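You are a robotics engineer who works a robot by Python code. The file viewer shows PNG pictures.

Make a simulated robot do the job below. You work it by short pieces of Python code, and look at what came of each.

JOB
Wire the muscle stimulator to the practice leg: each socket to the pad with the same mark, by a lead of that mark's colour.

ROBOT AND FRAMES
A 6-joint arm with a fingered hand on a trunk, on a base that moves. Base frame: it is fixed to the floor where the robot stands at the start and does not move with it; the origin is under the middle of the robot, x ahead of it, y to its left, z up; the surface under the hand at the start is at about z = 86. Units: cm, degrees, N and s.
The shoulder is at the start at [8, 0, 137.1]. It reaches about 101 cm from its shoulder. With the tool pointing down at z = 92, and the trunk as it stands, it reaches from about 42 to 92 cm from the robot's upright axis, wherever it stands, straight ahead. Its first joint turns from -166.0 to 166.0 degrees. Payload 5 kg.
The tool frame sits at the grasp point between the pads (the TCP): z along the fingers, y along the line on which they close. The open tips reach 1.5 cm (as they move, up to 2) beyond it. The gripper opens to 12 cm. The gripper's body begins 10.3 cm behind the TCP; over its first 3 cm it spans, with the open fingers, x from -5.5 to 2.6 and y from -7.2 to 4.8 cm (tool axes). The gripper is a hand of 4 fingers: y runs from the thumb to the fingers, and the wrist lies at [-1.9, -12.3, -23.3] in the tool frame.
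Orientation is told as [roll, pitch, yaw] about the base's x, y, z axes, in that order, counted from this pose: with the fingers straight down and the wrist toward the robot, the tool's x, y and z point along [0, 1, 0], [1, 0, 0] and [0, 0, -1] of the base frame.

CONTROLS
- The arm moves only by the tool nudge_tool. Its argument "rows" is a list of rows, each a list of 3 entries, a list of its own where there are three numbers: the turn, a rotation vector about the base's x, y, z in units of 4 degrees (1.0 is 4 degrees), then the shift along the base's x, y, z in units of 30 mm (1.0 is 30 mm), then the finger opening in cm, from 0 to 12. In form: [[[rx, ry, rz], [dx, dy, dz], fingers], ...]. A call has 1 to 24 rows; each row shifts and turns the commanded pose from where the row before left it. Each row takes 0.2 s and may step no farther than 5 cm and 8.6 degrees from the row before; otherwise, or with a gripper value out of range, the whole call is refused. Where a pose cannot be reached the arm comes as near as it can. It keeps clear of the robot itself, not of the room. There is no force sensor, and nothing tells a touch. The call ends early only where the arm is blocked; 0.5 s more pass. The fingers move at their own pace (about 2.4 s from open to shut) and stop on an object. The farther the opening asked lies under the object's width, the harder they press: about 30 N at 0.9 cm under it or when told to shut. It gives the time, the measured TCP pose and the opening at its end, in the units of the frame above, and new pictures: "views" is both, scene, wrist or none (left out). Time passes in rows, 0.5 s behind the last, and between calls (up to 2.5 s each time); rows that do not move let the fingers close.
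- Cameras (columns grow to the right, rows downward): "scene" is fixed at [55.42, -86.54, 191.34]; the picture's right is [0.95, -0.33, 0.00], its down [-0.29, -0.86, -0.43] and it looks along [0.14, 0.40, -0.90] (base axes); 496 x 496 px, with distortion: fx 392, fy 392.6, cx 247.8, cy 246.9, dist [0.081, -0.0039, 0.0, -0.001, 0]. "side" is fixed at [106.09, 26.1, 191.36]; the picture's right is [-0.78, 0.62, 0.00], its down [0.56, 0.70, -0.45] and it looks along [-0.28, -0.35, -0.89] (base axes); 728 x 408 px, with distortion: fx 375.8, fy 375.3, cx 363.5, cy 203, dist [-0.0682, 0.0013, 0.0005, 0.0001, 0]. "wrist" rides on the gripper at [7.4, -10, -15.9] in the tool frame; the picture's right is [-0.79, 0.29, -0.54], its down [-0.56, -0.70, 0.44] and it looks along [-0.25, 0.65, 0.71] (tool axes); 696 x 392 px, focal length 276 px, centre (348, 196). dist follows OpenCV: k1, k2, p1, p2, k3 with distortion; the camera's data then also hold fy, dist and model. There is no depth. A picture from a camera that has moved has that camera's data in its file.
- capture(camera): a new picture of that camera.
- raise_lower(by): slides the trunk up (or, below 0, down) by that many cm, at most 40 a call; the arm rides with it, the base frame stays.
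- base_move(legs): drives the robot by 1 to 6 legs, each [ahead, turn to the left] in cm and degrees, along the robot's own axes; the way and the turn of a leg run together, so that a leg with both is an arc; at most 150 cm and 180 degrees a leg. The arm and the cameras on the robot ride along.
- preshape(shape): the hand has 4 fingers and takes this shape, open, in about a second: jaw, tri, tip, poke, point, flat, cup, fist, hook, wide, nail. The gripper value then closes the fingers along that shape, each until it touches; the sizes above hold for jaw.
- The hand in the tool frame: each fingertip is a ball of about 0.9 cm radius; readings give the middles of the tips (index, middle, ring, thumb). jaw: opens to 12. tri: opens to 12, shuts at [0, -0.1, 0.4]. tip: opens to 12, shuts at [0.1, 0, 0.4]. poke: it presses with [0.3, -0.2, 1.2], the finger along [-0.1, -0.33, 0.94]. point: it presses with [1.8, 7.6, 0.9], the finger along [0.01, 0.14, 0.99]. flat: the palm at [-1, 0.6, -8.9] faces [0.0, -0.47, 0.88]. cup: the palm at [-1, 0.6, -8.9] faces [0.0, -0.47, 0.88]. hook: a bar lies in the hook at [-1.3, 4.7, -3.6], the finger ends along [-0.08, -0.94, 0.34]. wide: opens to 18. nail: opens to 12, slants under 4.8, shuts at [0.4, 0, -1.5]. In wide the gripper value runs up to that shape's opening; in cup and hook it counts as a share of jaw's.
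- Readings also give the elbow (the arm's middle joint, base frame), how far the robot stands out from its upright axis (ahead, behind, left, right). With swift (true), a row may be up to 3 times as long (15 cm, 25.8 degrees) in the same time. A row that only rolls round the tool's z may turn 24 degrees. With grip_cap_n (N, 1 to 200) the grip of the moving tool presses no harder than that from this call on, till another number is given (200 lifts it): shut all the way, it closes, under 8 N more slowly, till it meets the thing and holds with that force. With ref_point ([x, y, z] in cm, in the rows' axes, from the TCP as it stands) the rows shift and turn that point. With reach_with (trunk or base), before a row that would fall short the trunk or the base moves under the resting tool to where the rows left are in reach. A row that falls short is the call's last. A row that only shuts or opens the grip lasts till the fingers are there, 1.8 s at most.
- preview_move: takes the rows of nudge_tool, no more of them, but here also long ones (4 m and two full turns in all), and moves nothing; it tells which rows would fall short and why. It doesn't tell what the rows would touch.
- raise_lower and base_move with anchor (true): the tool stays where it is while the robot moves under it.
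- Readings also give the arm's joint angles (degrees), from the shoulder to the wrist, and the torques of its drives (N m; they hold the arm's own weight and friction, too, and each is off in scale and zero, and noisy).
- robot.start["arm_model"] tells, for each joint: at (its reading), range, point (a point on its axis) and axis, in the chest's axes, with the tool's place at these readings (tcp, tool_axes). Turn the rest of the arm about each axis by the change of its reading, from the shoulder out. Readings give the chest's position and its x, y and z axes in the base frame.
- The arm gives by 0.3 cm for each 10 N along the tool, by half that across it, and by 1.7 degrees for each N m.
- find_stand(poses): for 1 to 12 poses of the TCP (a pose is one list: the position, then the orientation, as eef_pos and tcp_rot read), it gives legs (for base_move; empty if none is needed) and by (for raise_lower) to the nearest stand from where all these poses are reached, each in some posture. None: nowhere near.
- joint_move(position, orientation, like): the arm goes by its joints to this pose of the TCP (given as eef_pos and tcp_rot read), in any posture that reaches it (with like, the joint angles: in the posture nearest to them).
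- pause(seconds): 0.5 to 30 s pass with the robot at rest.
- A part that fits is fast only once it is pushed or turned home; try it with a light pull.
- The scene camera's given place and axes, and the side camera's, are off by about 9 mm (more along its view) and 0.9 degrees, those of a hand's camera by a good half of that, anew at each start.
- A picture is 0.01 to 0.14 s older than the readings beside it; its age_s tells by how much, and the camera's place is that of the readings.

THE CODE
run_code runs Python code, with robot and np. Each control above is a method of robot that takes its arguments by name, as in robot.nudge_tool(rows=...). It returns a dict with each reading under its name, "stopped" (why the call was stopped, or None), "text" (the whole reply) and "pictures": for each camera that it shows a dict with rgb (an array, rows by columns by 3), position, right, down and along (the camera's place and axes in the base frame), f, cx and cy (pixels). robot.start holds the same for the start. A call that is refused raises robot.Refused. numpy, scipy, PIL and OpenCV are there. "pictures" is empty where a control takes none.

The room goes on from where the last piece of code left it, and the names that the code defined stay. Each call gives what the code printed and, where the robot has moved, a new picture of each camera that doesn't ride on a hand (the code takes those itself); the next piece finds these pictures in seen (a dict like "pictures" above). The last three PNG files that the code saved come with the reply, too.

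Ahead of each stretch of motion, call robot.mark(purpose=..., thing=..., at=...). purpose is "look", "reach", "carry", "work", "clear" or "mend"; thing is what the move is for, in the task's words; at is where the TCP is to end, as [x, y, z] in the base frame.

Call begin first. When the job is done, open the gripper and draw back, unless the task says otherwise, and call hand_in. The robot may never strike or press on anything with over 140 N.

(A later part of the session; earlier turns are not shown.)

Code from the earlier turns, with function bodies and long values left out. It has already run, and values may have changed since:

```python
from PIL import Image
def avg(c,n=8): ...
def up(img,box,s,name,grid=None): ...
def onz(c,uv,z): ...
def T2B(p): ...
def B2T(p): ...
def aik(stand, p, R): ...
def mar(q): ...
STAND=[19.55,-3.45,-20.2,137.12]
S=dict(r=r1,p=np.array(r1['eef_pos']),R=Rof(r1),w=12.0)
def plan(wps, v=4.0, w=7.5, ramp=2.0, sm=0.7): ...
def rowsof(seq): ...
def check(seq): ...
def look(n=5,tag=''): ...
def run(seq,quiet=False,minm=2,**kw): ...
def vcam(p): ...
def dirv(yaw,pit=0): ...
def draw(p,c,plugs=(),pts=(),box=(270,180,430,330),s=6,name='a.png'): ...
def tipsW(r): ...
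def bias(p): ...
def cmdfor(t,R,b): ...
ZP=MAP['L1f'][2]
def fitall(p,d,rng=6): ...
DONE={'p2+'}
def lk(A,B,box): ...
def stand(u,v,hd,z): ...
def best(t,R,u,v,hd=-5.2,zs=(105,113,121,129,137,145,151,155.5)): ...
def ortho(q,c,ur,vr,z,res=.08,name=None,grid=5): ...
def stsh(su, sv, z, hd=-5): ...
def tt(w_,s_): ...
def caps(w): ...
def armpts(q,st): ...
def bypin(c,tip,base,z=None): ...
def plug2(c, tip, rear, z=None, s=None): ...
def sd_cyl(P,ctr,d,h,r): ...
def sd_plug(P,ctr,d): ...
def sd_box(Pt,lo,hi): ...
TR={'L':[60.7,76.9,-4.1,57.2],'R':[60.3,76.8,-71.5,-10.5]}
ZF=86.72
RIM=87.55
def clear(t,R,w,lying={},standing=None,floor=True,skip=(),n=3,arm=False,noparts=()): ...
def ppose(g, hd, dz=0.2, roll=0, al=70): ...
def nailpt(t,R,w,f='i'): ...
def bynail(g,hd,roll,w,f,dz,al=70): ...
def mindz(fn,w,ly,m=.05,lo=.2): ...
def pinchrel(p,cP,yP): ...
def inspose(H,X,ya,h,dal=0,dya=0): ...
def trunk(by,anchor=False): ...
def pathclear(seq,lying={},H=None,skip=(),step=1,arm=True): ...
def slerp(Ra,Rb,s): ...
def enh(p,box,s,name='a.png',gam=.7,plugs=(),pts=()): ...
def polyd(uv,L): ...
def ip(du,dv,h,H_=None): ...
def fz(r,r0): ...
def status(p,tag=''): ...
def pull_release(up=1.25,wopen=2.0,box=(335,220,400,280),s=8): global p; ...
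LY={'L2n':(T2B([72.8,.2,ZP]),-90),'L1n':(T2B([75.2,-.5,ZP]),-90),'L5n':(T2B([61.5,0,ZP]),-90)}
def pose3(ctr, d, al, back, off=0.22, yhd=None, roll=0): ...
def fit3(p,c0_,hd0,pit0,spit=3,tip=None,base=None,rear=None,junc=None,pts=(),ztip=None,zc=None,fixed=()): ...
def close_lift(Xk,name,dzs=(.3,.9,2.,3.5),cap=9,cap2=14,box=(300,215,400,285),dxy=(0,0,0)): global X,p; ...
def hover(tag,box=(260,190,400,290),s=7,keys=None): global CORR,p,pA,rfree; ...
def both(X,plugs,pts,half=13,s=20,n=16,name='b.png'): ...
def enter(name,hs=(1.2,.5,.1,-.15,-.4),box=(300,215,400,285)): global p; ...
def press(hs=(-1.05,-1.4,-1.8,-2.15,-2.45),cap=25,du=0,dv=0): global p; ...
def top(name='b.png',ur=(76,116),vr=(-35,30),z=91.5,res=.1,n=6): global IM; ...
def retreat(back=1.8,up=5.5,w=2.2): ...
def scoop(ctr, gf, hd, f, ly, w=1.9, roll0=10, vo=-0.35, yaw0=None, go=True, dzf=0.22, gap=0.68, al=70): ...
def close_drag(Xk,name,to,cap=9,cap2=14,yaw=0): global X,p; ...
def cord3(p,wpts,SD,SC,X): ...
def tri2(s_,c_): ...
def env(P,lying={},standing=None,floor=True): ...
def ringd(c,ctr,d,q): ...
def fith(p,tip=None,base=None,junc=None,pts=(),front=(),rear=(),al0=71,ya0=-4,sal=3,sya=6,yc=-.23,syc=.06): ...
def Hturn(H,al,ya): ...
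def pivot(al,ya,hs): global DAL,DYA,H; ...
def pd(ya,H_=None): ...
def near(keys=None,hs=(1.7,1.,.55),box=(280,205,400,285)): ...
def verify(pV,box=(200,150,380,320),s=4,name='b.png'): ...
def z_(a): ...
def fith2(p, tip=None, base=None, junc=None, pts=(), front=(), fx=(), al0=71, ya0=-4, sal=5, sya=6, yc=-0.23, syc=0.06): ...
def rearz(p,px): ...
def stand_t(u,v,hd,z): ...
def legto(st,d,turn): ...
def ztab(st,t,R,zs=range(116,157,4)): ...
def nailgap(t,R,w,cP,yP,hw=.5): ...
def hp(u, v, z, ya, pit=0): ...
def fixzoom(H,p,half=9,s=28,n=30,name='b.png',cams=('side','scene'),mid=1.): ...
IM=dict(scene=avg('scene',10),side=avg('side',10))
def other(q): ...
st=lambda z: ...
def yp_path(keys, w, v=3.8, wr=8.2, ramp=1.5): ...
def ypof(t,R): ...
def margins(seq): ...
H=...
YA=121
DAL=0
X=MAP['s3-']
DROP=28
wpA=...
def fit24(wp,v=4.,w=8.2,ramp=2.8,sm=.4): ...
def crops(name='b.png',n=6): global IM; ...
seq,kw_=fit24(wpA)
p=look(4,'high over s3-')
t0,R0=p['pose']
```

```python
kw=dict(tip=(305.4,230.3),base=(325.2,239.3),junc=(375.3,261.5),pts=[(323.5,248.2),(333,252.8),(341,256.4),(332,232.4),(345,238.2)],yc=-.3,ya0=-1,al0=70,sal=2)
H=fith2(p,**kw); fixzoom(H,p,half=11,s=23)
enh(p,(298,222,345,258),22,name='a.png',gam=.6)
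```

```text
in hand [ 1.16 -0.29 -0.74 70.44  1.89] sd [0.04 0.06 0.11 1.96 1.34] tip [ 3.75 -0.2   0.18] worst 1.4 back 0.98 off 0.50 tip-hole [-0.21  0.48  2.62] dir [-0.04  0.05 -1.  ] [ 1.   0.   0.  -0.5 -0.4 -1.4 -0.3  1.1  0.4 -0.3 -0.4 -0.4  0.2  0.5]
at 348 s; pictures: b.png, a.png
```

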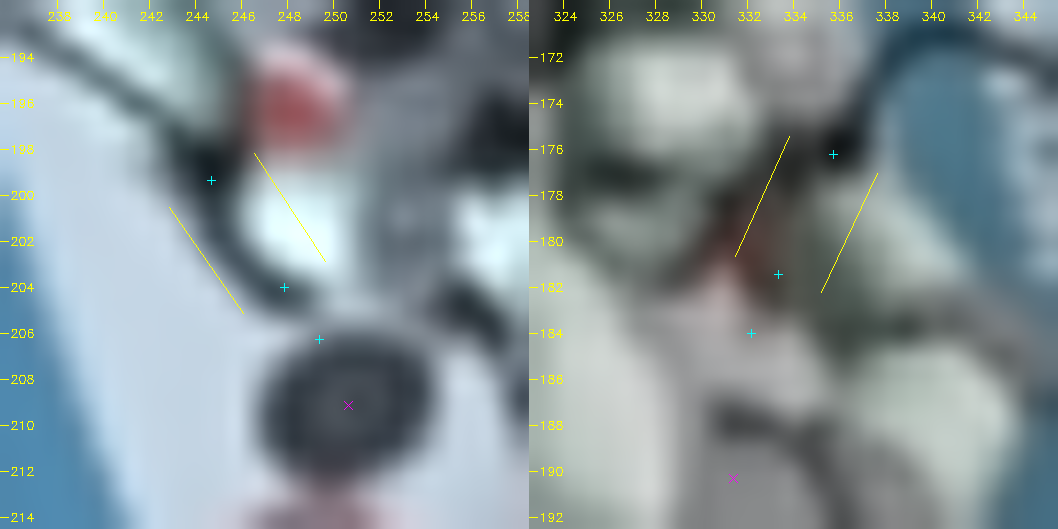

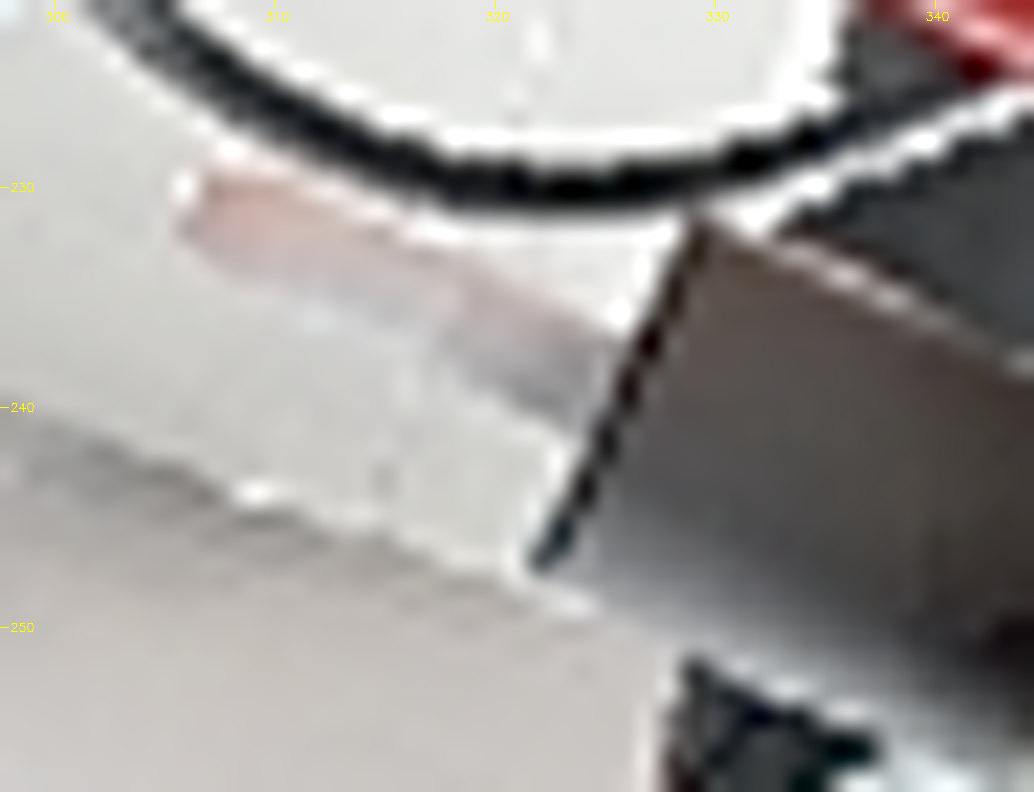

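```python
kw.update(yc=-.335,al0=71.5,sal=1); H=fith2(p,**kw); b=bias(p); DYA=-3
print(clear(*inspose(H,X,YA,-1.7,DAL,DYA),.5,LY,arm=True,n=5))
enter('black lead plug into socket 3-',hs=(1.9,1.1,.45,.05,-.25,-.5))
```

```text
in hand [ 1.18 -0.33 -0.8  71.51  1.25] sd [0.04 0.06 0.1  0.99 0.87] tip [ 3.78 -0.27  0.08] worst 1.2 back 0.96 off 0.47 tip-hole [-0.27  0.37  2.63] dir [-0.05  0.03 -1.  ] [ 1.2  0.1  0.1 -0.7 -0.5 -1.2 -0.3  0.8  0.3 -0.2 -0.3 -0.2  0.   0.4]
[(1.09, 'stim', 'idx1'), (1.44, 's3+', 'idx1'), (2.62, 'leg', 'cam'), (3.46, 'p3+', 'arm'), (3.77, 'table', 'cam')]
(6, 'margin', np.float64(16.9), 'min|q6|', 94, 'maxstep', 1) [(0.89, 'stim', 'idx1'), (1.44, 's3+', 'idx1'), (2.61, 'leg', 'cam')]
t 349.4 tab [107.21  -3.88  94.97] err [-0.33  0.11 -0.14] [-0.2   0.06 -0.16] w 0.32 tips [0.46, 0.89, -1.41] [0.39, -1.48, -1.7] trunk 123.47
 tip-hole [-0.08 -0.02 -0.5 ] F [ 0.2 -0.2  2.8] w 0.32 slip [-1.24  0.63]
rear [0.05 0.31]
at 349 s; pictures: scene, side, a.png
```

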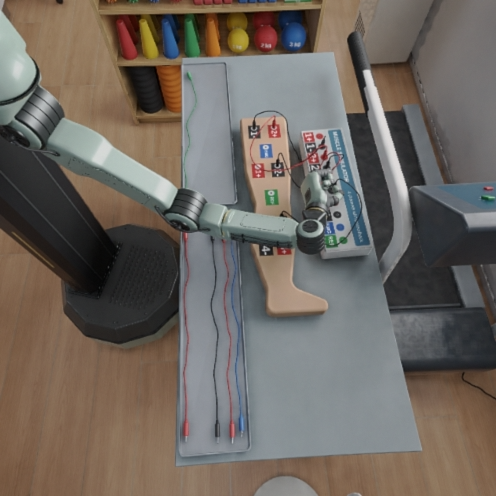

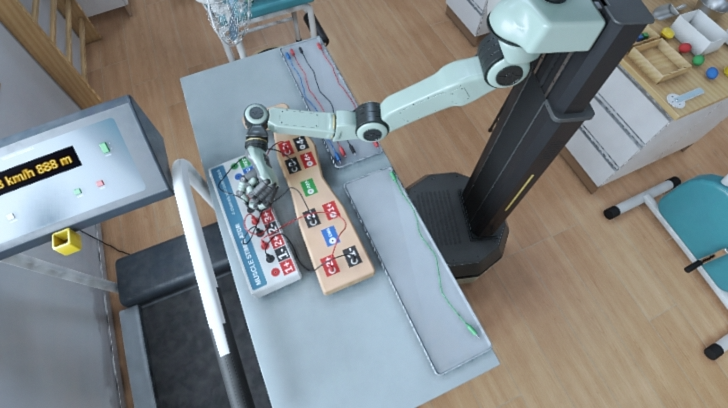

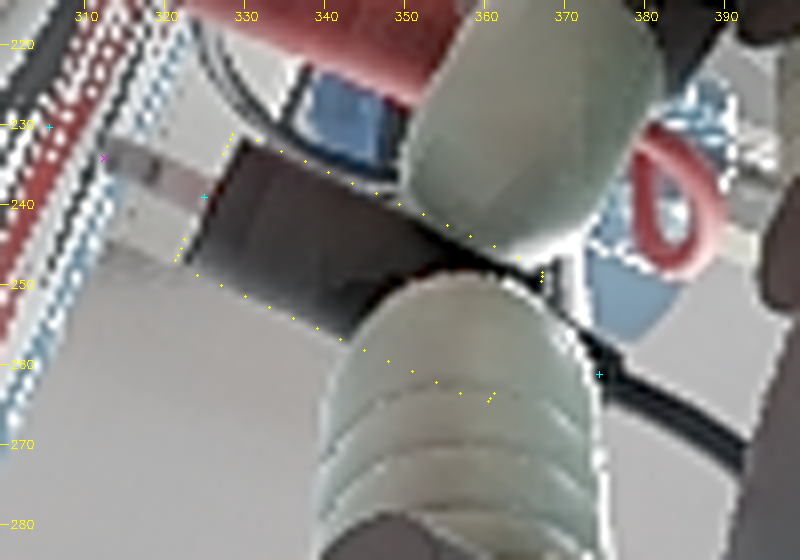

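```python
press(hs=(-.85,-1.25,-1.7,-2.1,-2.45),cap=25)
```

```text
t 350.8 tab [107.21  -3.71  93.73] err [-0.32  0.28  0.57] [-0.35 -0.27  0.03] w 0.19 tips [0.45, 1.02, -1.41] [0.15, -1.3, -1.69] trunk 123.49
 tip-hole [-0.07  0.05 -1.72] F [-2.1  0.9 15.6] w 0.19 slip [5.06 3.51]
at 351 s; pictures: scene, side, a.png
```

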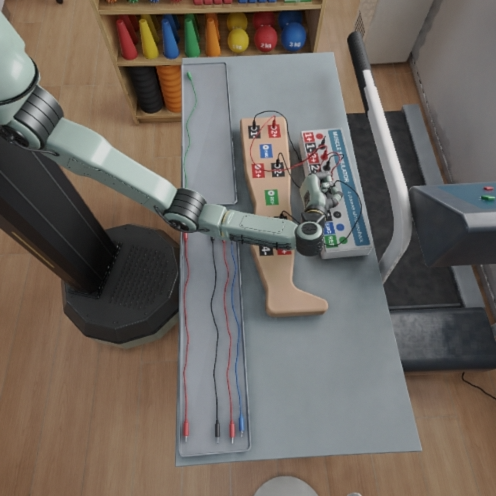

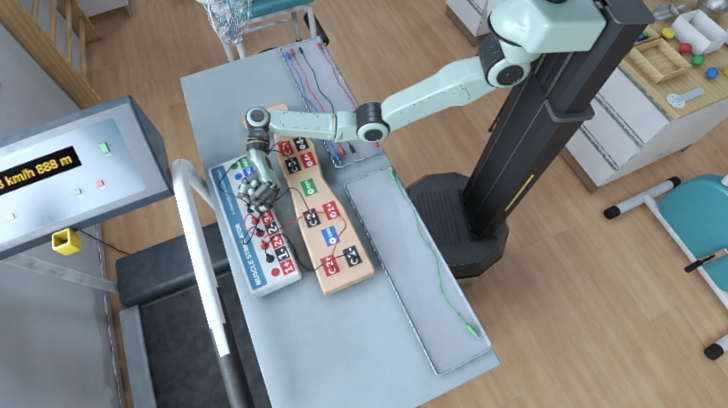

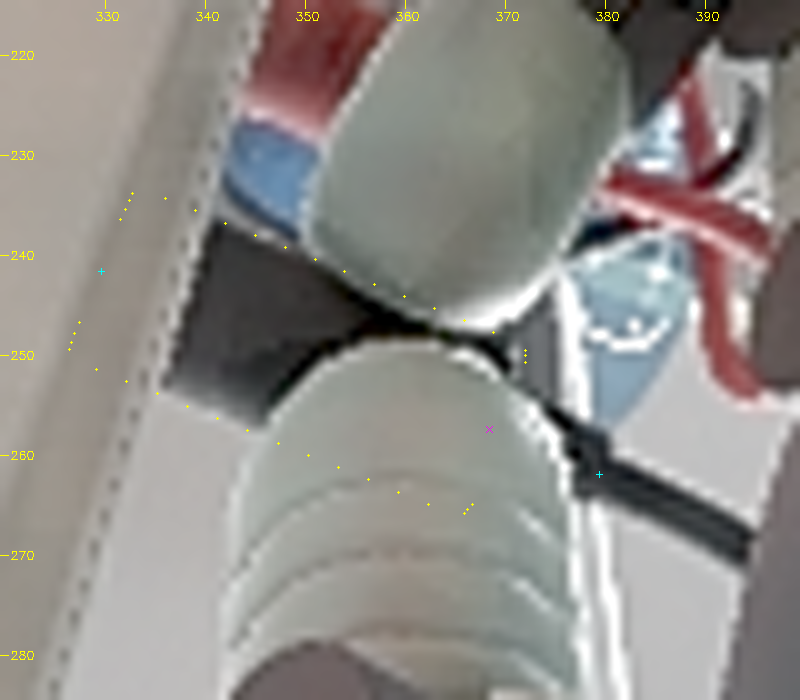

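```python
pull_release(up=1.02,box=(325,220,400,280)); DONE.add('s3-')
seq=plan(retreat(),v=3); r=run(seq); pV=look(4,'verify s3-'); verify(pV,box=(200,150,400,330),s=5,name='c.png'); crops()
```

```text
t 351.5 tab [107.34  -3.82  93.9 ] err [-0.2   0.17 -0.28] [-0.39  0.18 -0.16] w 0.19 tips [0.52, 0.96, -1.37] [0.29, -1.24, -1.68] trunk 123.43
pull F [-0.8  0.3  0.6] rise 0.17
t 352.4 tab [107.27  -3.77  93.56] err [-0.26  0.21 -0.32] [-0.25  0.14 -0.16] w 1.22 tips [0.35, 1.46, -1.34] [0.35, -1.8, -1.63] trunk 123.45
t 354.3 tab [105.73  -4.82  99.19] err [-0.26  0.09 -0.19] [-0.34  0.09 -0.16] w 2.21 tips [0.35, 2.06, -1.42] [0.15, -2.05, -1.54] trunk 123.46
at 354 s; pictures: scene, side, a.png, c.png, b.png
```

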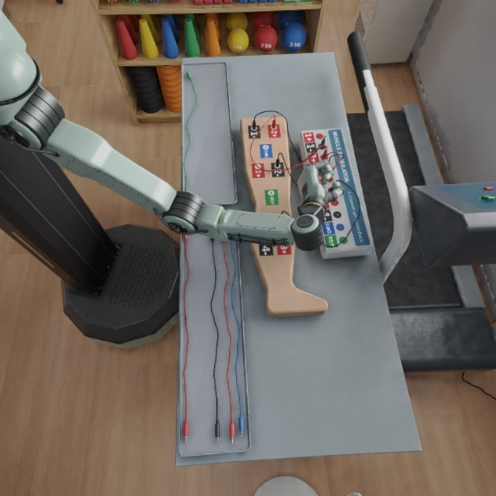

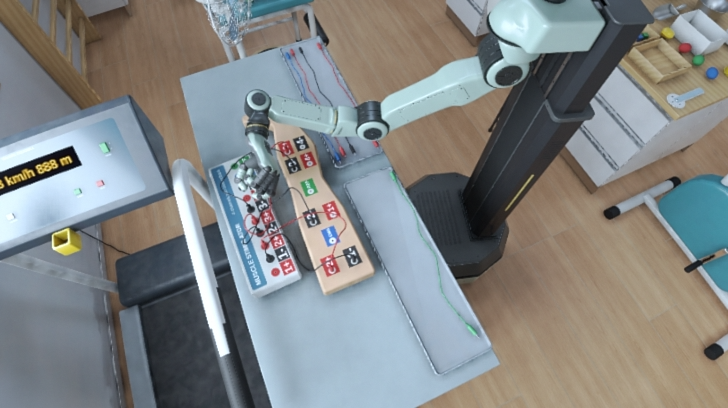

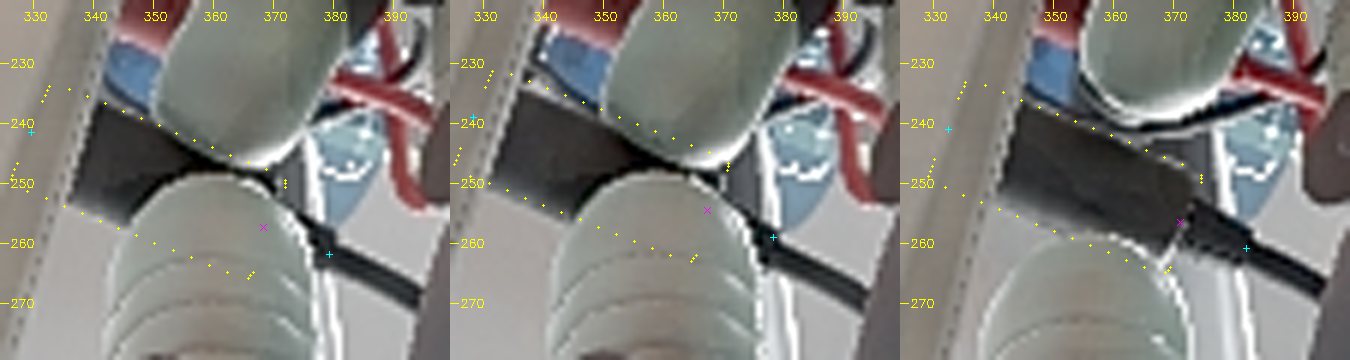

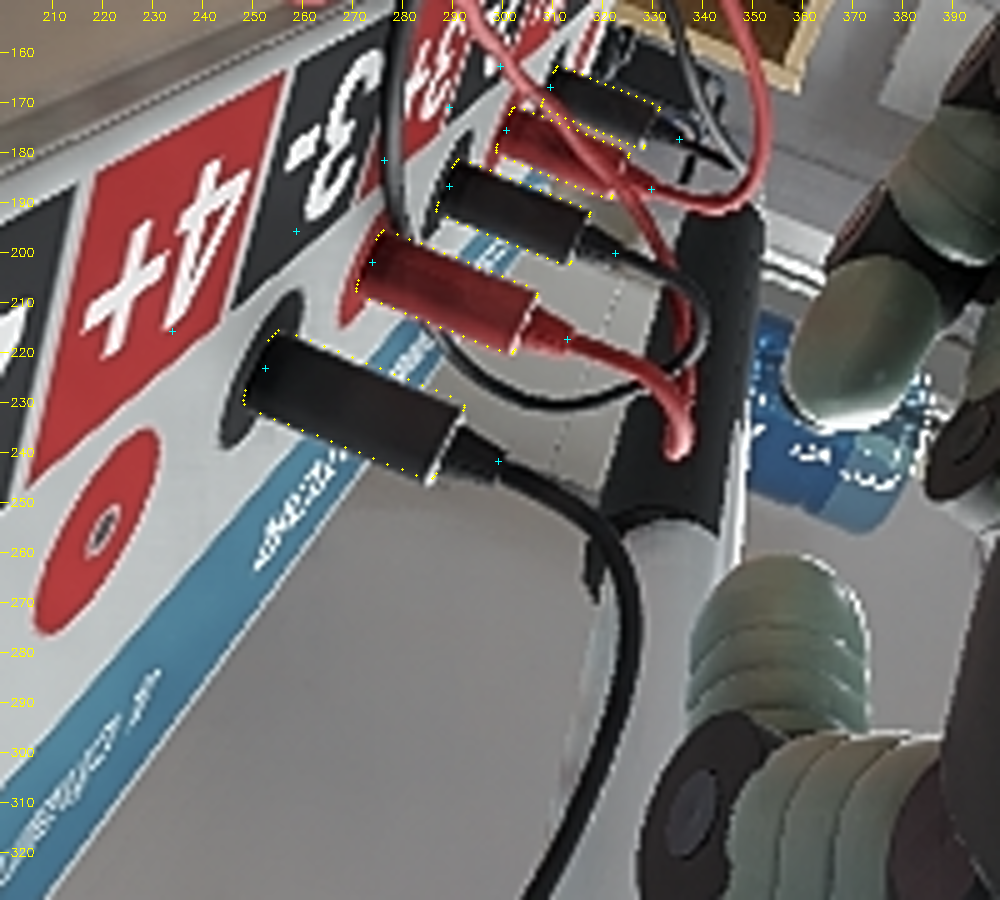

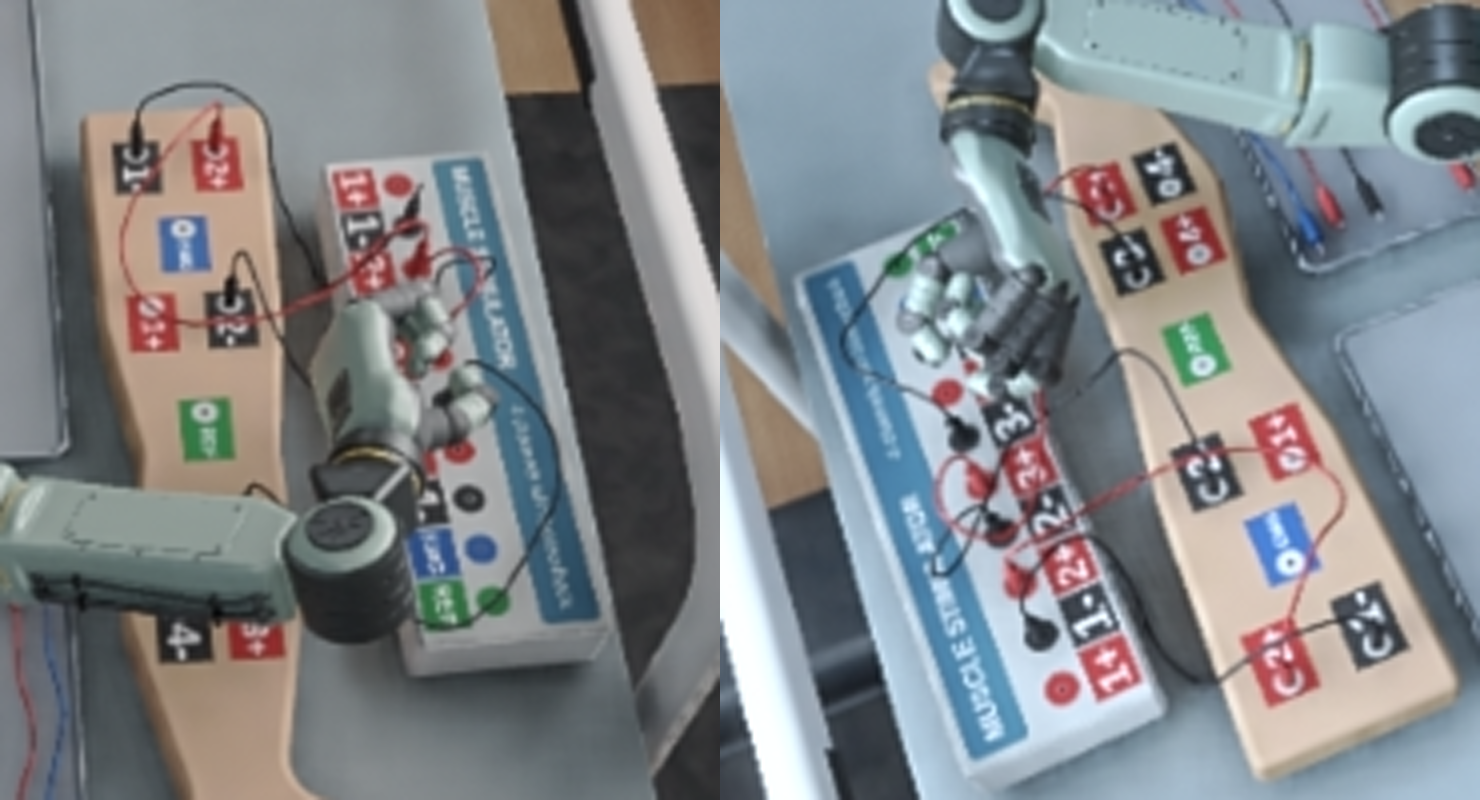

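```python
robot.mark(purpose='reach',thing='red lead for 4+ in the right tray',at=[float(x) for x in T2B([65.3,-14.5,86])])
r=trunk(13); crops(); p=look(3,'up'); Image.fromarray(p['rgb']).save('a.png')
```

```text
t 356.5 trunk 136.19 tab [105.9   -4.71 112.12] err [-0.09  0.2  -0.26] w 2.21 None
at 356 s; pictures: scene, side, b.png, a.png
```

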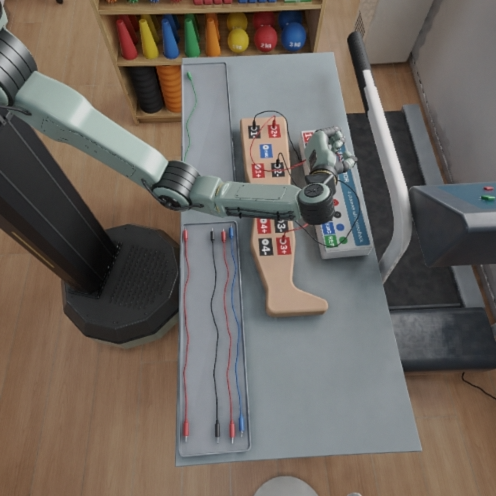

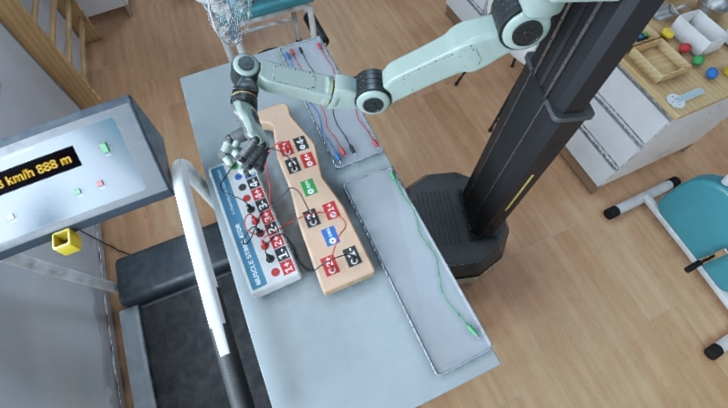

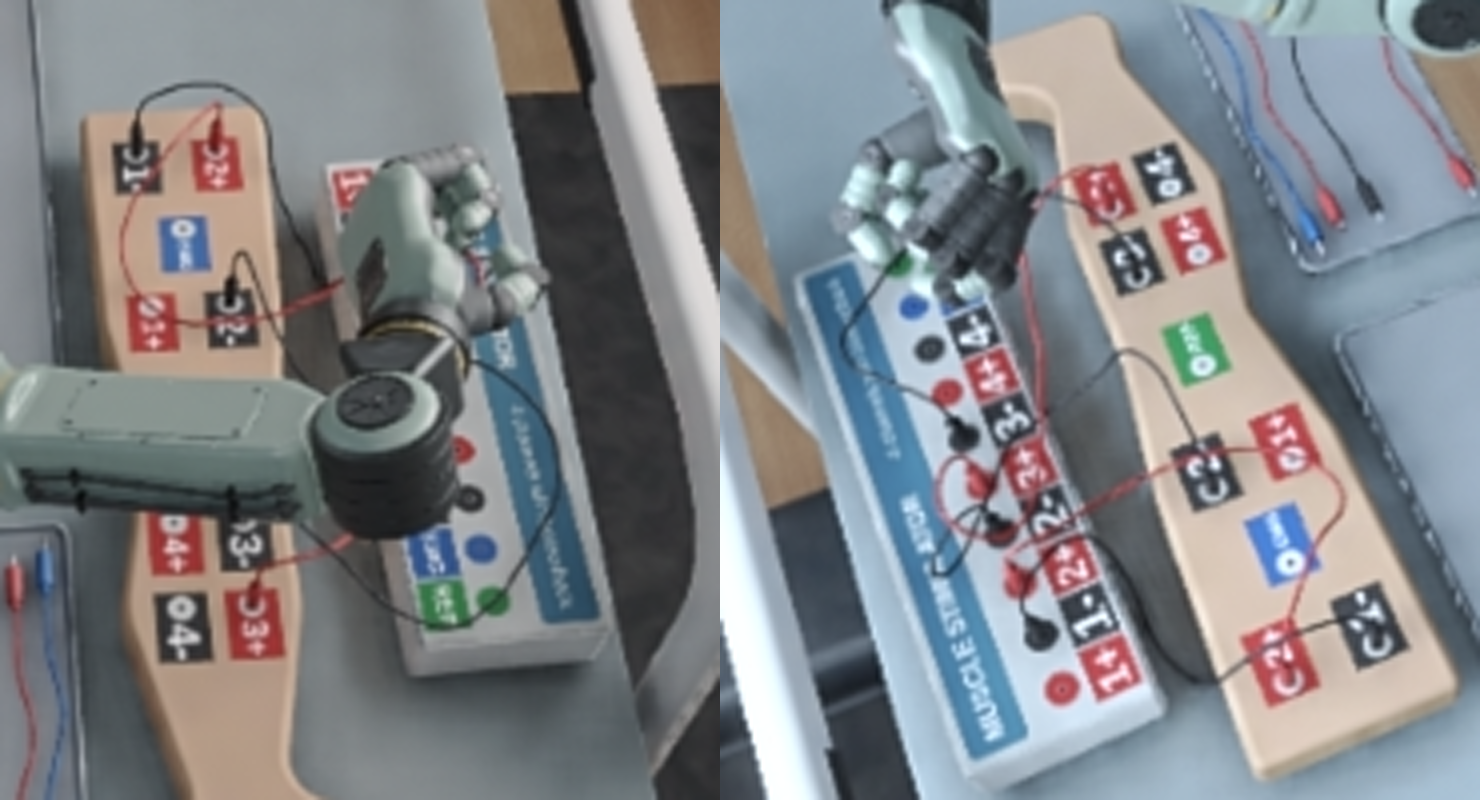

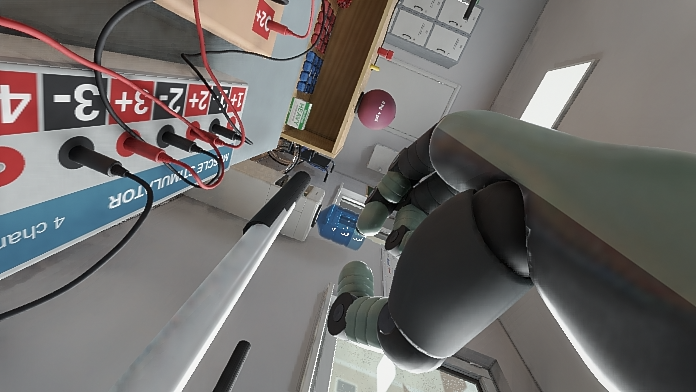

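```python
cP,yP=LY['R5n']; ly={k:v for k,v in LY.items() if k!='R5n'}; ST=list(STAND); STAND[3]=147
for hd in(100,110,118):
    for gu,gv in((64.8,-14.6),(65.3,-14.3),(65.3,-15.3),(65.8,-14.)):
        t,R=ppose(T2B([gu,gv,0]),hd,.24); print(hd,gu,gv,clear(t,R,1.9,ly,floor=False,n=2),int(mar(aik(STAND,t,R))))
W=scoop(cP,T2B([65.3,-14.2,0]),115,'t',ly,yaw0=yP,go=False)
print([B2T(nailpt(*x,1.9,'t')).round(2) for x in W]); STAND[:]=ST
```

```text
100 64.8 -14.6 [(-0.5, 'rimR', 'th1'), (-0.35, 'R3n', 'idx2')] 23
100 65.3 -14.3 [(-0.69, 'R3n', 'idx1'), (-0.29, 'rimR', 'th1')] 24
100 65.3 -15.3 [(-0.69, 'R3n', 'idx1'), (-0.29, 'rimR', 'th1')] 23
100 65.8 -14.0 [(-0.7, 'R3n', 'idx1'), (0.11, 'rimR', 'th1')] 24
110 64.8 -14.6 [(-0.42, 'rimR', 'th1'), (-0.21, 'R3n', 'idx2')] 17
110 65.3 -14.3 [(-0.28, 'R3n', 'idx1'), (-0.08, 'rimR', 'th1')] 18
110 65.3 -15.3 [(-0.6, 'R3n', 'idx1'), (-0.08, 'rimR', 'th1')] 17
110 65.8 -14.0 [(-0.42, 'R3n', 'idx1'), (0.36, 'rimR', 'th1')] 18
118 64.8 -14.6 [(-0.23, 'rimR', 'th1'), (0.05, 'R3n', 'ring')] 13
118 65.3 -14.3 [(-0.05, 'R3n', 'idx1'), (0.19, 'rimR', 'th1')] 13
118 65.3 -15.3 [(-0.45, 'R3n', 'idx1'), (0.19, 'rimR', 'th1')] 13
118 65.8 -14.0 [(-0.36, 'R3n', 'idx1'), (0.65, 'rimR', 'th1')] 14
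sweep 3.5 [(np.float64(0.95), np.float64(0.98)), (np.float64(0.91), np.float64(0.9)), (np.float64(0.8), np.float64(0.75)), (np.float64(0.7), np.float64(0.6)), (np.float64(0.7), np.float64(0.55))] [(-0.13, 'R3n', 'idx1'), (0.07, 'rimR', 'th1'), (1.74, 'R2n', 'ring')] 16.0
[array([ 60.77, -14.69,  87.7 ]), array([ 61.37, -14.67,  87.62]), array([ 61.92, -14.65,  87.47]), array([ 62.67, -14.62,  87.32]), array([ 63.47, -14.59,  87.27]), array([ 64.28, -14.56,  86.77])]
at 356 s; pictures: none, as the robot has not moved
```

```python
def best_roll(n,hd,w,f,ly,ros,m=.04,fl=-.15):
    out=[]
    for ro in ros:
        fn=lambda dz:bynail(n,hd,ro,w,f,dz)
        for dz in np.arange(.1,2.5,.04):
            t,R=fn(dz); Q,r_,nm=caps(w)
            if clear(t,R,w,ly,floor=False,n=1)[0][0]>=m and ((t+Q@R.T)[:,2]-r_).min()>=ZF+fl: break
        out.append((round(nailpt(t,R,w,f)[2]-ZF,2),ro,round(dz,2)))
    return min(out)
for hd in(100,118):
  for w_ in(1.4,1.9):
    print(hd,w_,[tuple(float(x) for x in best_roll(T2B([u,-14.7,ZF]),hd,w_,'t',ly,range(-24,9,4))) for u in(60.77,61.3,61.9,62.6,63.3,63.9,64.3)])
```

```text
100 1.4 [(0.89, -16.0, 0.78), (0.89, -16.0, 0.78), (0.73, -12.0, 0.7), (0.54, -8.0, 0.58), (0.51, -4.0, 0.62), (0.61, 0.0, 0.78), (0.71, 4.0, 0.94)]
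100 1.9 [(0.93, -12.0, 0.86), (0.93, -12.0, 0.86), (0.77, -8.0, 0.78), (0.65, -8.0, 0.66), (0.68, -4.0, 0.78), (0.73, 0.0, 0.9), (0.73, 4.0, 0.98)]
118 1.4 [(0.89, -16.0, 0.78), (0.85, -12.0, 0.82), (0.7, -8.0, 0.74), (0.54, -8.0, 0.58), (0.39, -4.0, 0.5), (0.35, -4.0, 0.46), (0.11, 4.0, 0.34)]
118 1.9 [(0.93, -12.0, 0.86), (0.85, -12.0, 0.78), (0.69, -8.0, 0.7), (0.6, -4.0, 0.7), (0.52, -4.0, 0.62), (0.37, 0.0, 0.54), (0.13, 4.0, 0.38)]
at 356 s; pictures: none, as the robot has not moved
```

```python
def scoop2(n0,gf,hd,f,ly,w,ro0,ro1,dzf,m=.02,step=.55,hd0=None):
    tf,Rf=ppose(gf,hd,dzf,ro1); n1=nailpt(tf,Rf,w,f); L=np.linalg.norm((n1-n0)[:2]); N=int(np.ceil(L/step)); W=[]; o=[]; hd0=hd if hd0 is None else hd0
    for s in np.linspace(0,1,N+1)[:-1]:
        ro=ro0+(ro1-ro0)*s; h_=hd0+(hd-hd0)*s; fn=lambda dz:bynail(n0+(n1-n0)*s,h_,ro,w,f,dz)
        dz=mindz(fn,w,ly,m=m,lo=.25+abs(ro)*.03); W.append(fn(dz)); o.append((round(float(ro)),round(float(dz),2),[round(float(nailpt(*W[-1],w,g_)[2]-ZF),2) for g_ in'it']))
    W.append((tf,Rf)); print('sweep %.1f'%L,o,clear(tf,Rf,w,ly,floor=False)); return W
n0=cP-.8*dirv(yP-90)-1.0*dirv(yP)
W=scoop2(n0,T2B([65.25,-14.6,0]),118,'t',ly,2.2,-13,4,.4,hd0=108)
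r=trunk(11); tH,RH=W[0][0]+[0,0,2.6],W[0][1]
k0=ypof(S['p'],S['R']); k1=ypof(tH,RH); print(np.round(k0,1),np.round(k1,1))
wpA=yp_path([k0,(88,-10,116,78,35),(70,-14,101,30,78),(62.6,-14.7,93.5,18,90)],2.2)[:-8]+[(tH+[0,0,2.5]+T2B([.5,0,0]),RH,2.2,.8),(tH,RH,2.2,.6)]
seq,kw_=fit24(wpA,v=4.2,ramp=2); print(check(seq),margins(seq),pathclear(seq,LY))
```

```text
sweep 3.6 [(-13, 0.8, [0.22, 0.91]), (-11, 0.85, [0.31, 0.9]), (-8, 0.77, [0.29, 0.78]), (-6, 0.74, [0.3, 0.69]), (-3, 0.71, [0.32, 0.61]), (-1, 0.76, [0.43, 0.6]), (2, 0.82, [0.54, 0.61])] [(-0.03, 'rimR', 'th1'), (0.18, 'R3n', 'idx1'), (1.86, 'R2n', 'ring')]
t 358.4 trunk 147.15 tab [105.78  -4.75 123.09] err [-0.21  0.16 -0.29] w 2.21 None
[104.6  -5.8 123.5 121.   -1. ] [ 61.9 -15.   90.7  22.1  91.4]
rows 22 max deg, cm [8.2 3.8]
(22, 'margin', np.float64(5.0), 'min|q6|', 95, 'maxstep', 10) [18, 19, 19, 19, 18, 16, 15, 13, 11, 9, 7, 6, 6, 6, 7, 8, 8, 6, 4, 5, 6, 7] ((2.14, 'R5n', 'idx1'), 21)
at 358 s; pictures: scene, side
```

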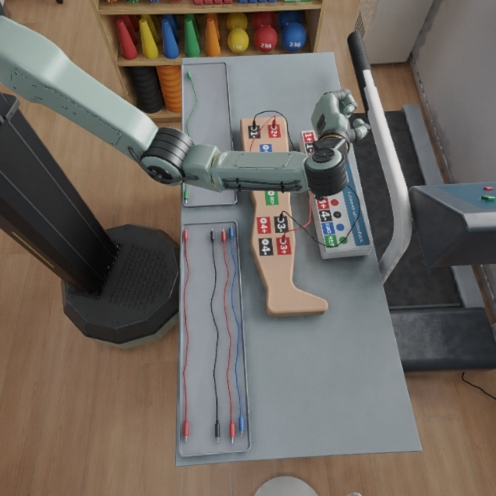

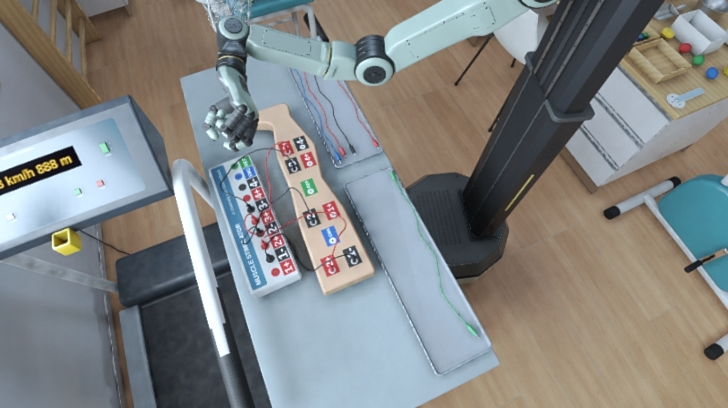

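```python
W=scoop2(n0,T2B([65.25,-14.6,0]),118,'t',ly,2.2,-13,4,.4,hd0=100); print(margins(W))
tH,RH=W[0][0]+[0,0,2.6],W[0][1]
wpA=yp_path([k0,(88,-10,114,72,25),(71,-14,100,20,72),(62.6,-14.7,93.5,10,88)],2.2)[:-8]+[(tH+[0,0,2.3]+T2B([.6,0,0]),RH,2.2,.8),(tH,RH,2.2,.6)]
seq,kw_=fit24(wpA,v=4.2,ramp=2); print(check(seq),margins(seq),pathclear(seq,LY))
r=run(seq,minm=6,**kw_); p=look(2); p=look(8,'R5n hover')
f_=fitall(p,{k:LY[k] for k in('R5n','R3n')}); Image.fromarray(p['rgb']).save('b.png')
rimpts=[T2B([60.3,v_,RIM]) for v_ in np.arange(-20,-11,1.)]+[T2B([u_,-10.5,RIM]) for u_ in np.arange(62,72,1.)]
draw(p,vcam(p),[(c_,dirv(y)) for c_,y in f_.values()],rimpts,(270,170,430,330),6)
```

```text
sweep 3.6 [(-13, 0.8, [0.22, 0.91]), (-11, 0.89, [0.35, 0.94]), (-8, 0.81, [0.33, 0.82]), (-6, 0.74, [0.3, 0.69]), (-3, 0.71, [0.32, 0.61]), (-1, 0.76, [0.43, 0.6]), (2, 0.82, [0.54, 0.61])] [(-0.03, 'rimR', 'th1'), (0.18, 'R3n', 'idx1'), (1.86, 'R2n', 'ring')]
[14, 14, 15, 15, 15, 14, 14, 14]
rows 23 max deg, cm [8.2 3.5]
(23, 'margin', np.float64(8.8), 'min|q6|', 89, 'maxstep', 11) [18, 20, 22, 24, 25, 26, 26, 25, 25, 23, 21, 20, 20, 19, 18, 18, 18, 16, 12, 9, 8, 10, 10] ((2.22, 'R5n', 'idx1'), 22)
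t 363.6 tab [ 61.45 -14.93  88.87] err [-0.2   0.16 -0.23] [-0.04  0.2   0.2 ] w 2.21 tips [0.35, 2.06, -1.42] [0.15, -2.05, -1.54] trunk 147.15
R5n [ 61.58 -14.01] 92.3 31 0.09
R3n [ 69.76 -14.81] 96.1 15 0.2
at 364 s; pictures: scene, side, b.png, a.png
```

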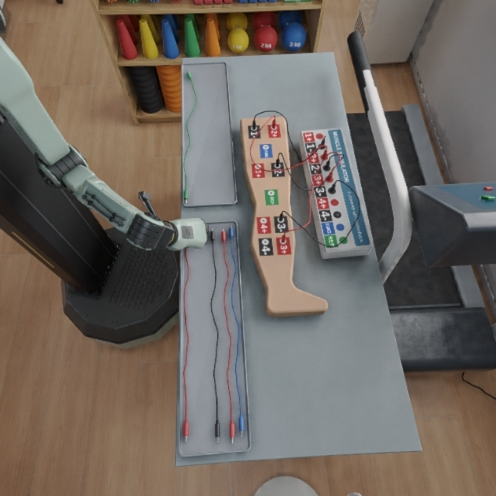

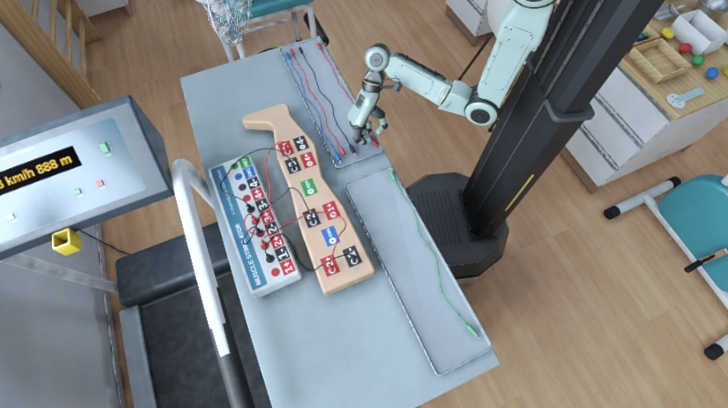

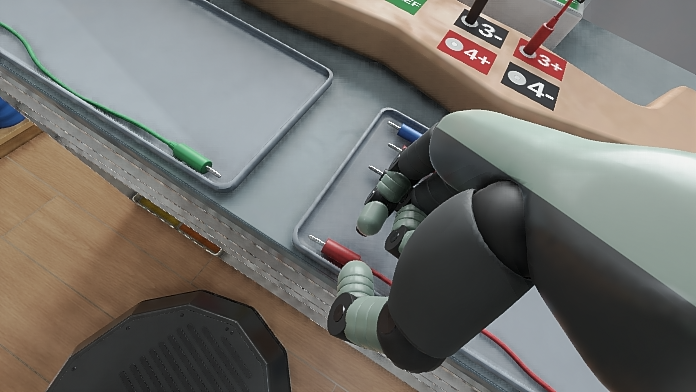

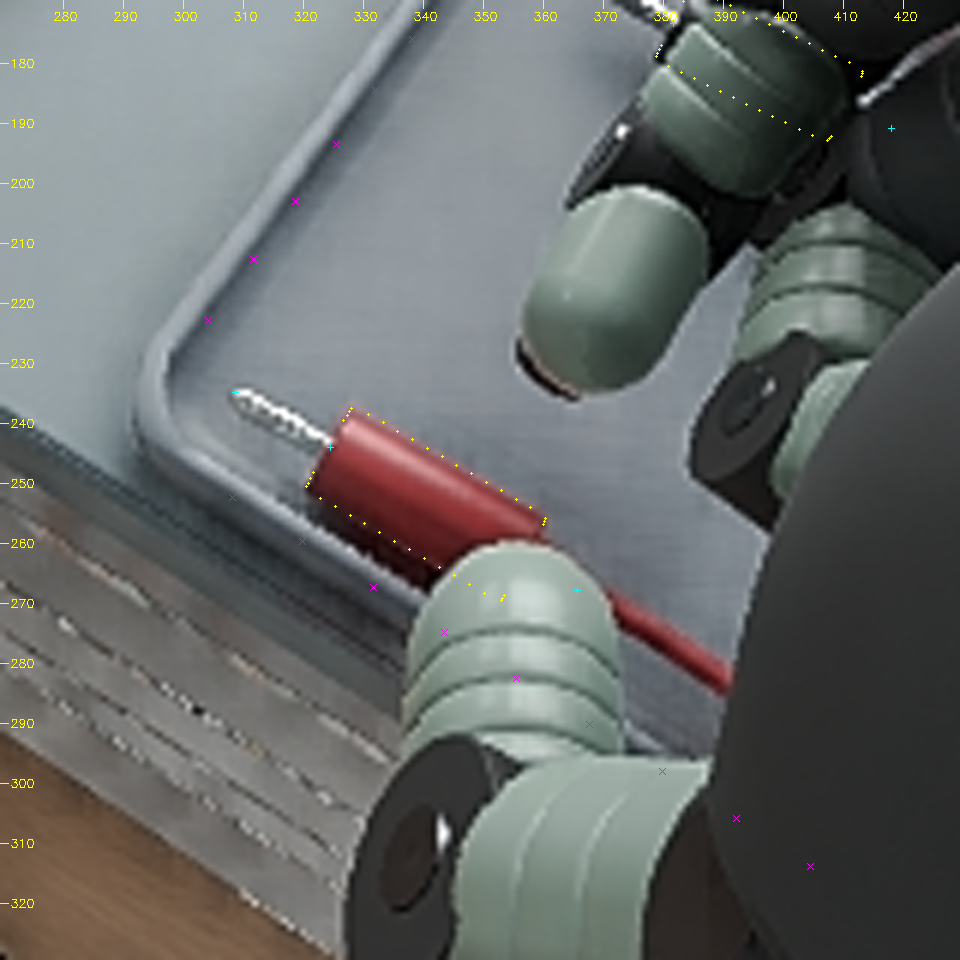

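```python
print(TR); TR['R']=(TR['R'][0],TR['R'][1],TR['R'][2],-10.2)
cP,yP=f_['R5n']; tip3=onz(vcam(p),[(369.3,167)],ZP)[0]; print(B2T(tip3)); LY['R3n']=(T2B([69.65,-14.75,ZP]),90.); ly={k:v for k,v in LY.items() if k!='R5n'}
n0=cP-.85*dirv(0)-1.0*dirv(90)
W=scoop2(n0,T2B([65.35,-14.35,0]),118,'t',ly,2.2,-13,4,.4,hd0=100,m=0.)
b=bias(p); print(B2T(b[0])); b=(b[0]*[.8,.8,0]+[0,0,-.16],b[1])
seq=plan([(*cmdfor(W[0][0]+[0,0,1.],W[0][1],b),2.2),(*cmdfor(*W[0],b),2.2,.35)],v=2,ramp=1,sm=.3)+[(*cmdfor(*x,b),2.2) for x in W[1:-1]]
r=run(seq); print(tipsW(r))
p=look(4,'swept R5n'); Image.fromarray(up(p['rgb'],(290,175,420,295),8,None,10)).save('a.png')
```

```text
{'L': [60.7, 76.85, -3.6, 58.0], 'R': [60.3, 76.8, -71.5, -10.5]}
[ 69.54 -12.22  87.31]
sweep 3.6 [(-13, 0.76, [0.18, 0.87]), (-11, 0.85, [0.31, 0.9]), (-8, 0.77, [0.29, 0.78]), (-6, 0.7, [0.26, 0.65]), (-3, 0.67, [0.28, 0.57]), (-1, 0.72, [0.39, 0.56]), (2, 0.78, [0.5, 0.57])] [(0.07, 'rimR', 'th1'), (0.2, 'R3n', 'idx1'), (1.74, 'R2n', 'ring')]
[-0.21  0.23 -0.24]
t 366.1 tab [ 64.92 -14.21  86.44] err [-0.17  0.16 -0.17] [-0.02 -0.05 -0.13] w 2.22 tips [0.35, 2.06, -1.42] [0.15, -2.05, -1.54] trunk 147.15
[[ 66.81 -13.5   87.96]
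 [ 63.18 -15.45  87.87]]
at 366 s; pictures: scene, side, a.png
```

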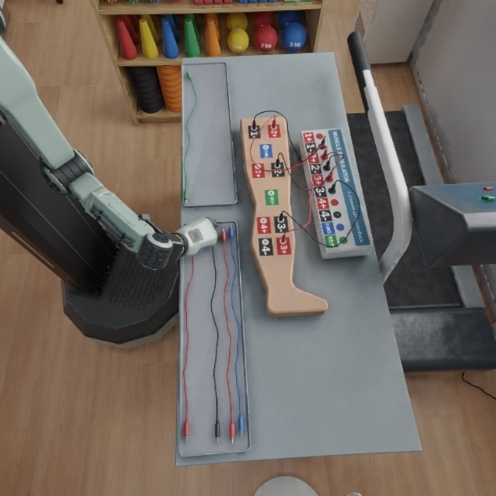

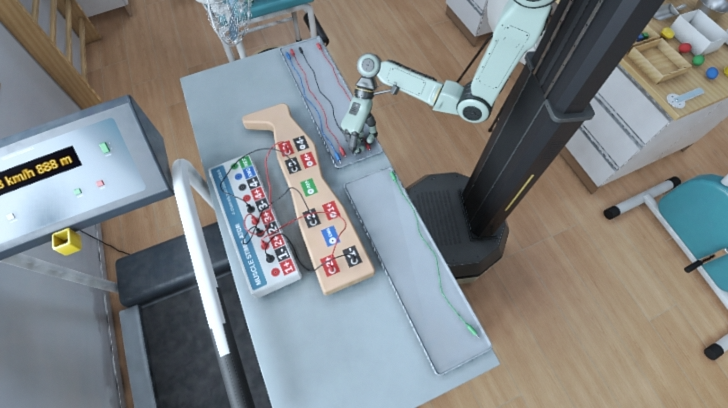

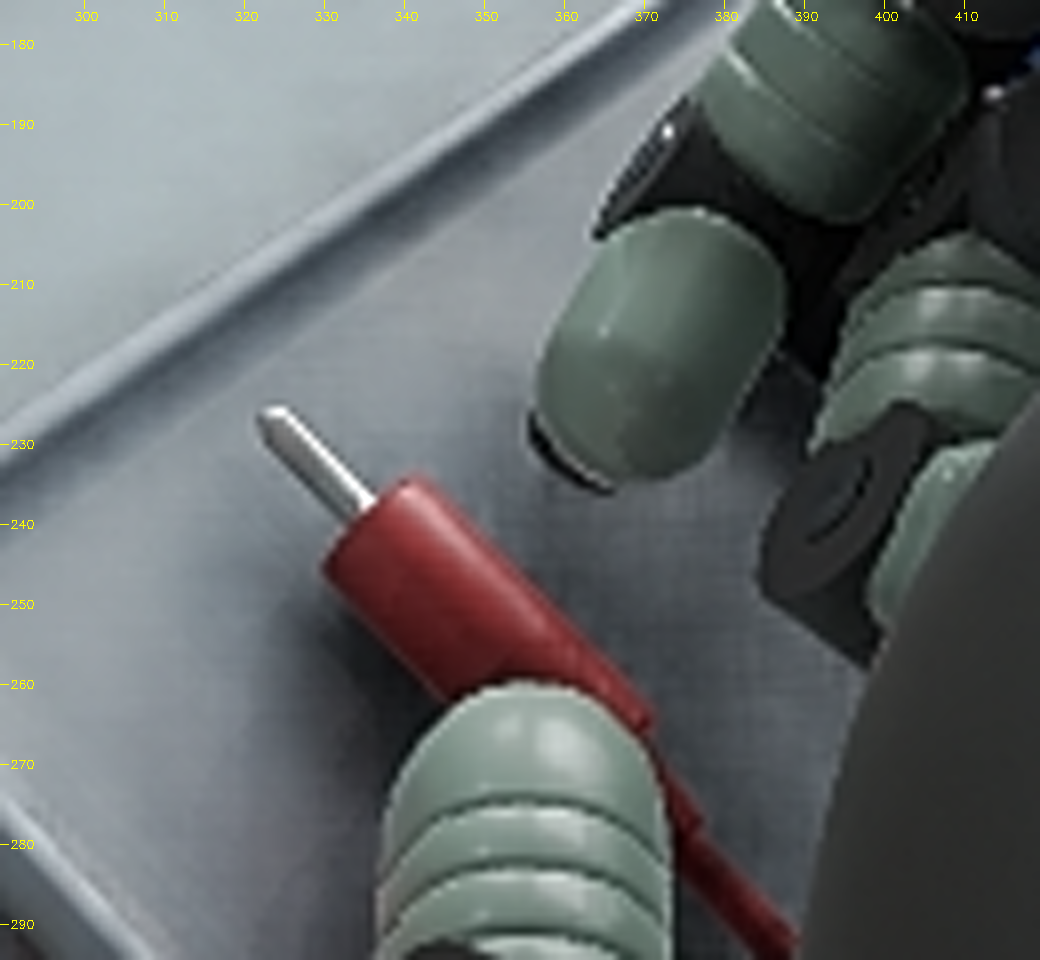

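```python
c2,y2=bypin(vcam(p),(322.3,225.7),(336,240)); f_=fitall(p,{'R5n':(c2,y2)}); cP,yP=f_['R5n']; LY['R5n']=(cP,yP); pinchrel(p,cP,yP)
for hd in(113,116):
  for sd in(0,.3,.5):
    for ro in(0,2,4):
        g=cP-.6*dirv(yP)+sd*dirv(hd-90); t,R=ppose(g,hd,.25+.03*ro,ro); print(hd,sd,ro,B2T(g)[:2],nailgap(t,R,2.2,cP,yP),clear(t,R,2.2,ly,floor=False,n=2))
```

```text
bypin [ 64.28 -14.1   87.31] 87.5 pin len 1.40
R5n [ 64.29 -14.14] 87.4 29 0.09
pinch: along -0.24  side(+=index) 0.53  dz 0.81  hand hd 115.2 plug 87.4
113 0 0 [ 64.27 -14.74] [np.float64(0.22), np.float64(0.3)] [(-0.54, 'rimR', 'th1'), (0.18, 'R3n', 'idx2')]
113 0 2 [ 64.27 -14.74] [np.float64(0.24), np.float64(0.27)] [(-0.63, 'rimR', 'th1'), (0.35, 'R3n', 'idx2')]
113 0 4 [ 64.27 -14.74] [np.float64(0.26), np.float64(0.24)] [(-0.7, 'rimR', 'th1'), (0.52, 'R3n', 'idx2')]
113 0.3 0 [ 64.54 -14.62] [np.float64(0.49), np.float64(0.03)] [(-0.49, 'rimR', 'th1'), (0.01, 'R3n', 'idx2')]
113 0.3 2 [ 64.54 -14.62] [np.float64(0.51), np.float64(-0.0)] [(-0.59, 'rimR', 'th1'), (0.18, 'R3n', 'idx2')]
113 0.3 4 [ 64.54 -14.62] [np.float64(0.53), np.float64(-0.03)] [(-0.69, 'rimR', 'th1'), (0.35, 'R3n', 'idx1')]
113 0.5 0 [ 64.73 -14.54] [np.float64(0.67), np.float64(-0.15)] [(-0.44, 'rimR', 'th1'), (-0.08, 'R3n', 'idx2')]
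113 0.5 2 [ 64.73 -14.54] [np.float64(0.69), np.float64(-0.18)] [(-0.54, 'rimR', 'th1'), (0.08, 'R3n', 'idx2')]
113 0.5 4 [ 64.73 -14.54] [np.float64(0.71), np.float64(-0.21)] [(-0.63, 'rimR', 'th1'), (0.22, 'R3n', 'idx1')]
116 0 0 [ 64.27 -14.74] [np.float64(0.14), np.float64(0.25)] [(-0.5, 'rimR', 'th1'), (0.22, 'R3n', 'ring')]
116 0 2 [ 64.27 -14.74] [np.float64(0.16), np.float64(0.22)] [(-0.59, 'rimR', 'th1'), (0.37, 'R3n', 'ring')]
116 0 4 [ 64.27 -14.74] [np.float64(0.18), np.float64(0.19)] [(-0.69, 'rimR', 'th1'), (0.52, 'R3n', 'ring')]
116 0.3 0 [ 64.53 -14.61] [np.float64(0.41), np.float64(-0.01)] [(-0.47, 'rimR', 'th1'), (0.05, 'R3n', 'ring')]
116 0.3 2 [ 64.53 -14.61] [np.float64(0.43), np.float64(-0.04)] [(-0.56, 'rimR', 'th1'), (0.21, 'R3n', 'ring')]
116 0.3 4 [ 64.53 -14.61] [np.float64(0.45), np.float64(-0.07)] [(-0.66, 'rimR', 'th1'), (0.37, 'R3n', 'ring')]
116 0.5 0 [ 64.71 -14.52] [np.float64(0.58), np.float64(-0.19)] [(-0.39, 'rimR', 'th1'), (-0.03, 'R3n', 'ring')]
116 0.5 2 [ 64.71 -14.52] [np.float64(0.6), np.float64(-0.21)] [(-0.48, 'rimR', 'th1'), (0.13, 'R3n', 'ring')]
116 0.5 4 [ 64.71 -14.52] [np.float64(0.62), np.float64(-0.25)] [(-0.56, 'rimR', 'th1'), (0.3, 'R3n', 'ring')]
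at 366 s; pictures: none, as the robot has not moved
```

```python
tm,Rm=ppose(T2B([65.1,-14.65,0]),117,.7,3); tG,RG_=ppose(T2B([65.3,-14.65,0]),118,.38,4)
print(clear(tm,Rm,2.2,ly,floor=False),clear(tG,RG_,2.2,ly,floor=False))
r=run([(*cmdfor(tm,Rm,b),2.2),(*cmdfor(tG,RG_,b),2.2)]); print(tipsW(r))
p=look(4,'at R5n'); f_=fitall(p,{'R5n':(cP+T2B([.7,0,0]),yP)}); pinchrel(p,*f_['R5n'])
draw(p,vcam(p),[(c_,dirv(y)) for c_,y in f_.values()],[],(295,195,405,290),9)
```

```text
[(0.03, 'rimR', 'th1'), (0.27, 'R3n', 'idx1'), (2.15, 'R2n', 'ring')] [(0.01, 'rimR', 'th1'), (0.03, 'R3n', 'idx1'), (1.81, 'R2n', 'ring')]
t 366.8 tab [ 65.28 -14.61  86.16] err [-0.28 -0.04 -0.06] [-0.29  0.28 -0.32] w 2.21 tips [0.35, 2.06, -1.42] [0.27, -2.04, -1.54] trunk 147.16
[[ 67.08 -13.84  87.75]
 [ 63.5  -15.84  87.56]]
R5n [ 64.86 -14.41] 86.1 31 0.09
pinch: along -0.33  side(+=index) 0.31  dz 0.45  hand hd 117.5 plug 86.1
at 367 s; pictures: scene, side, a.png
```

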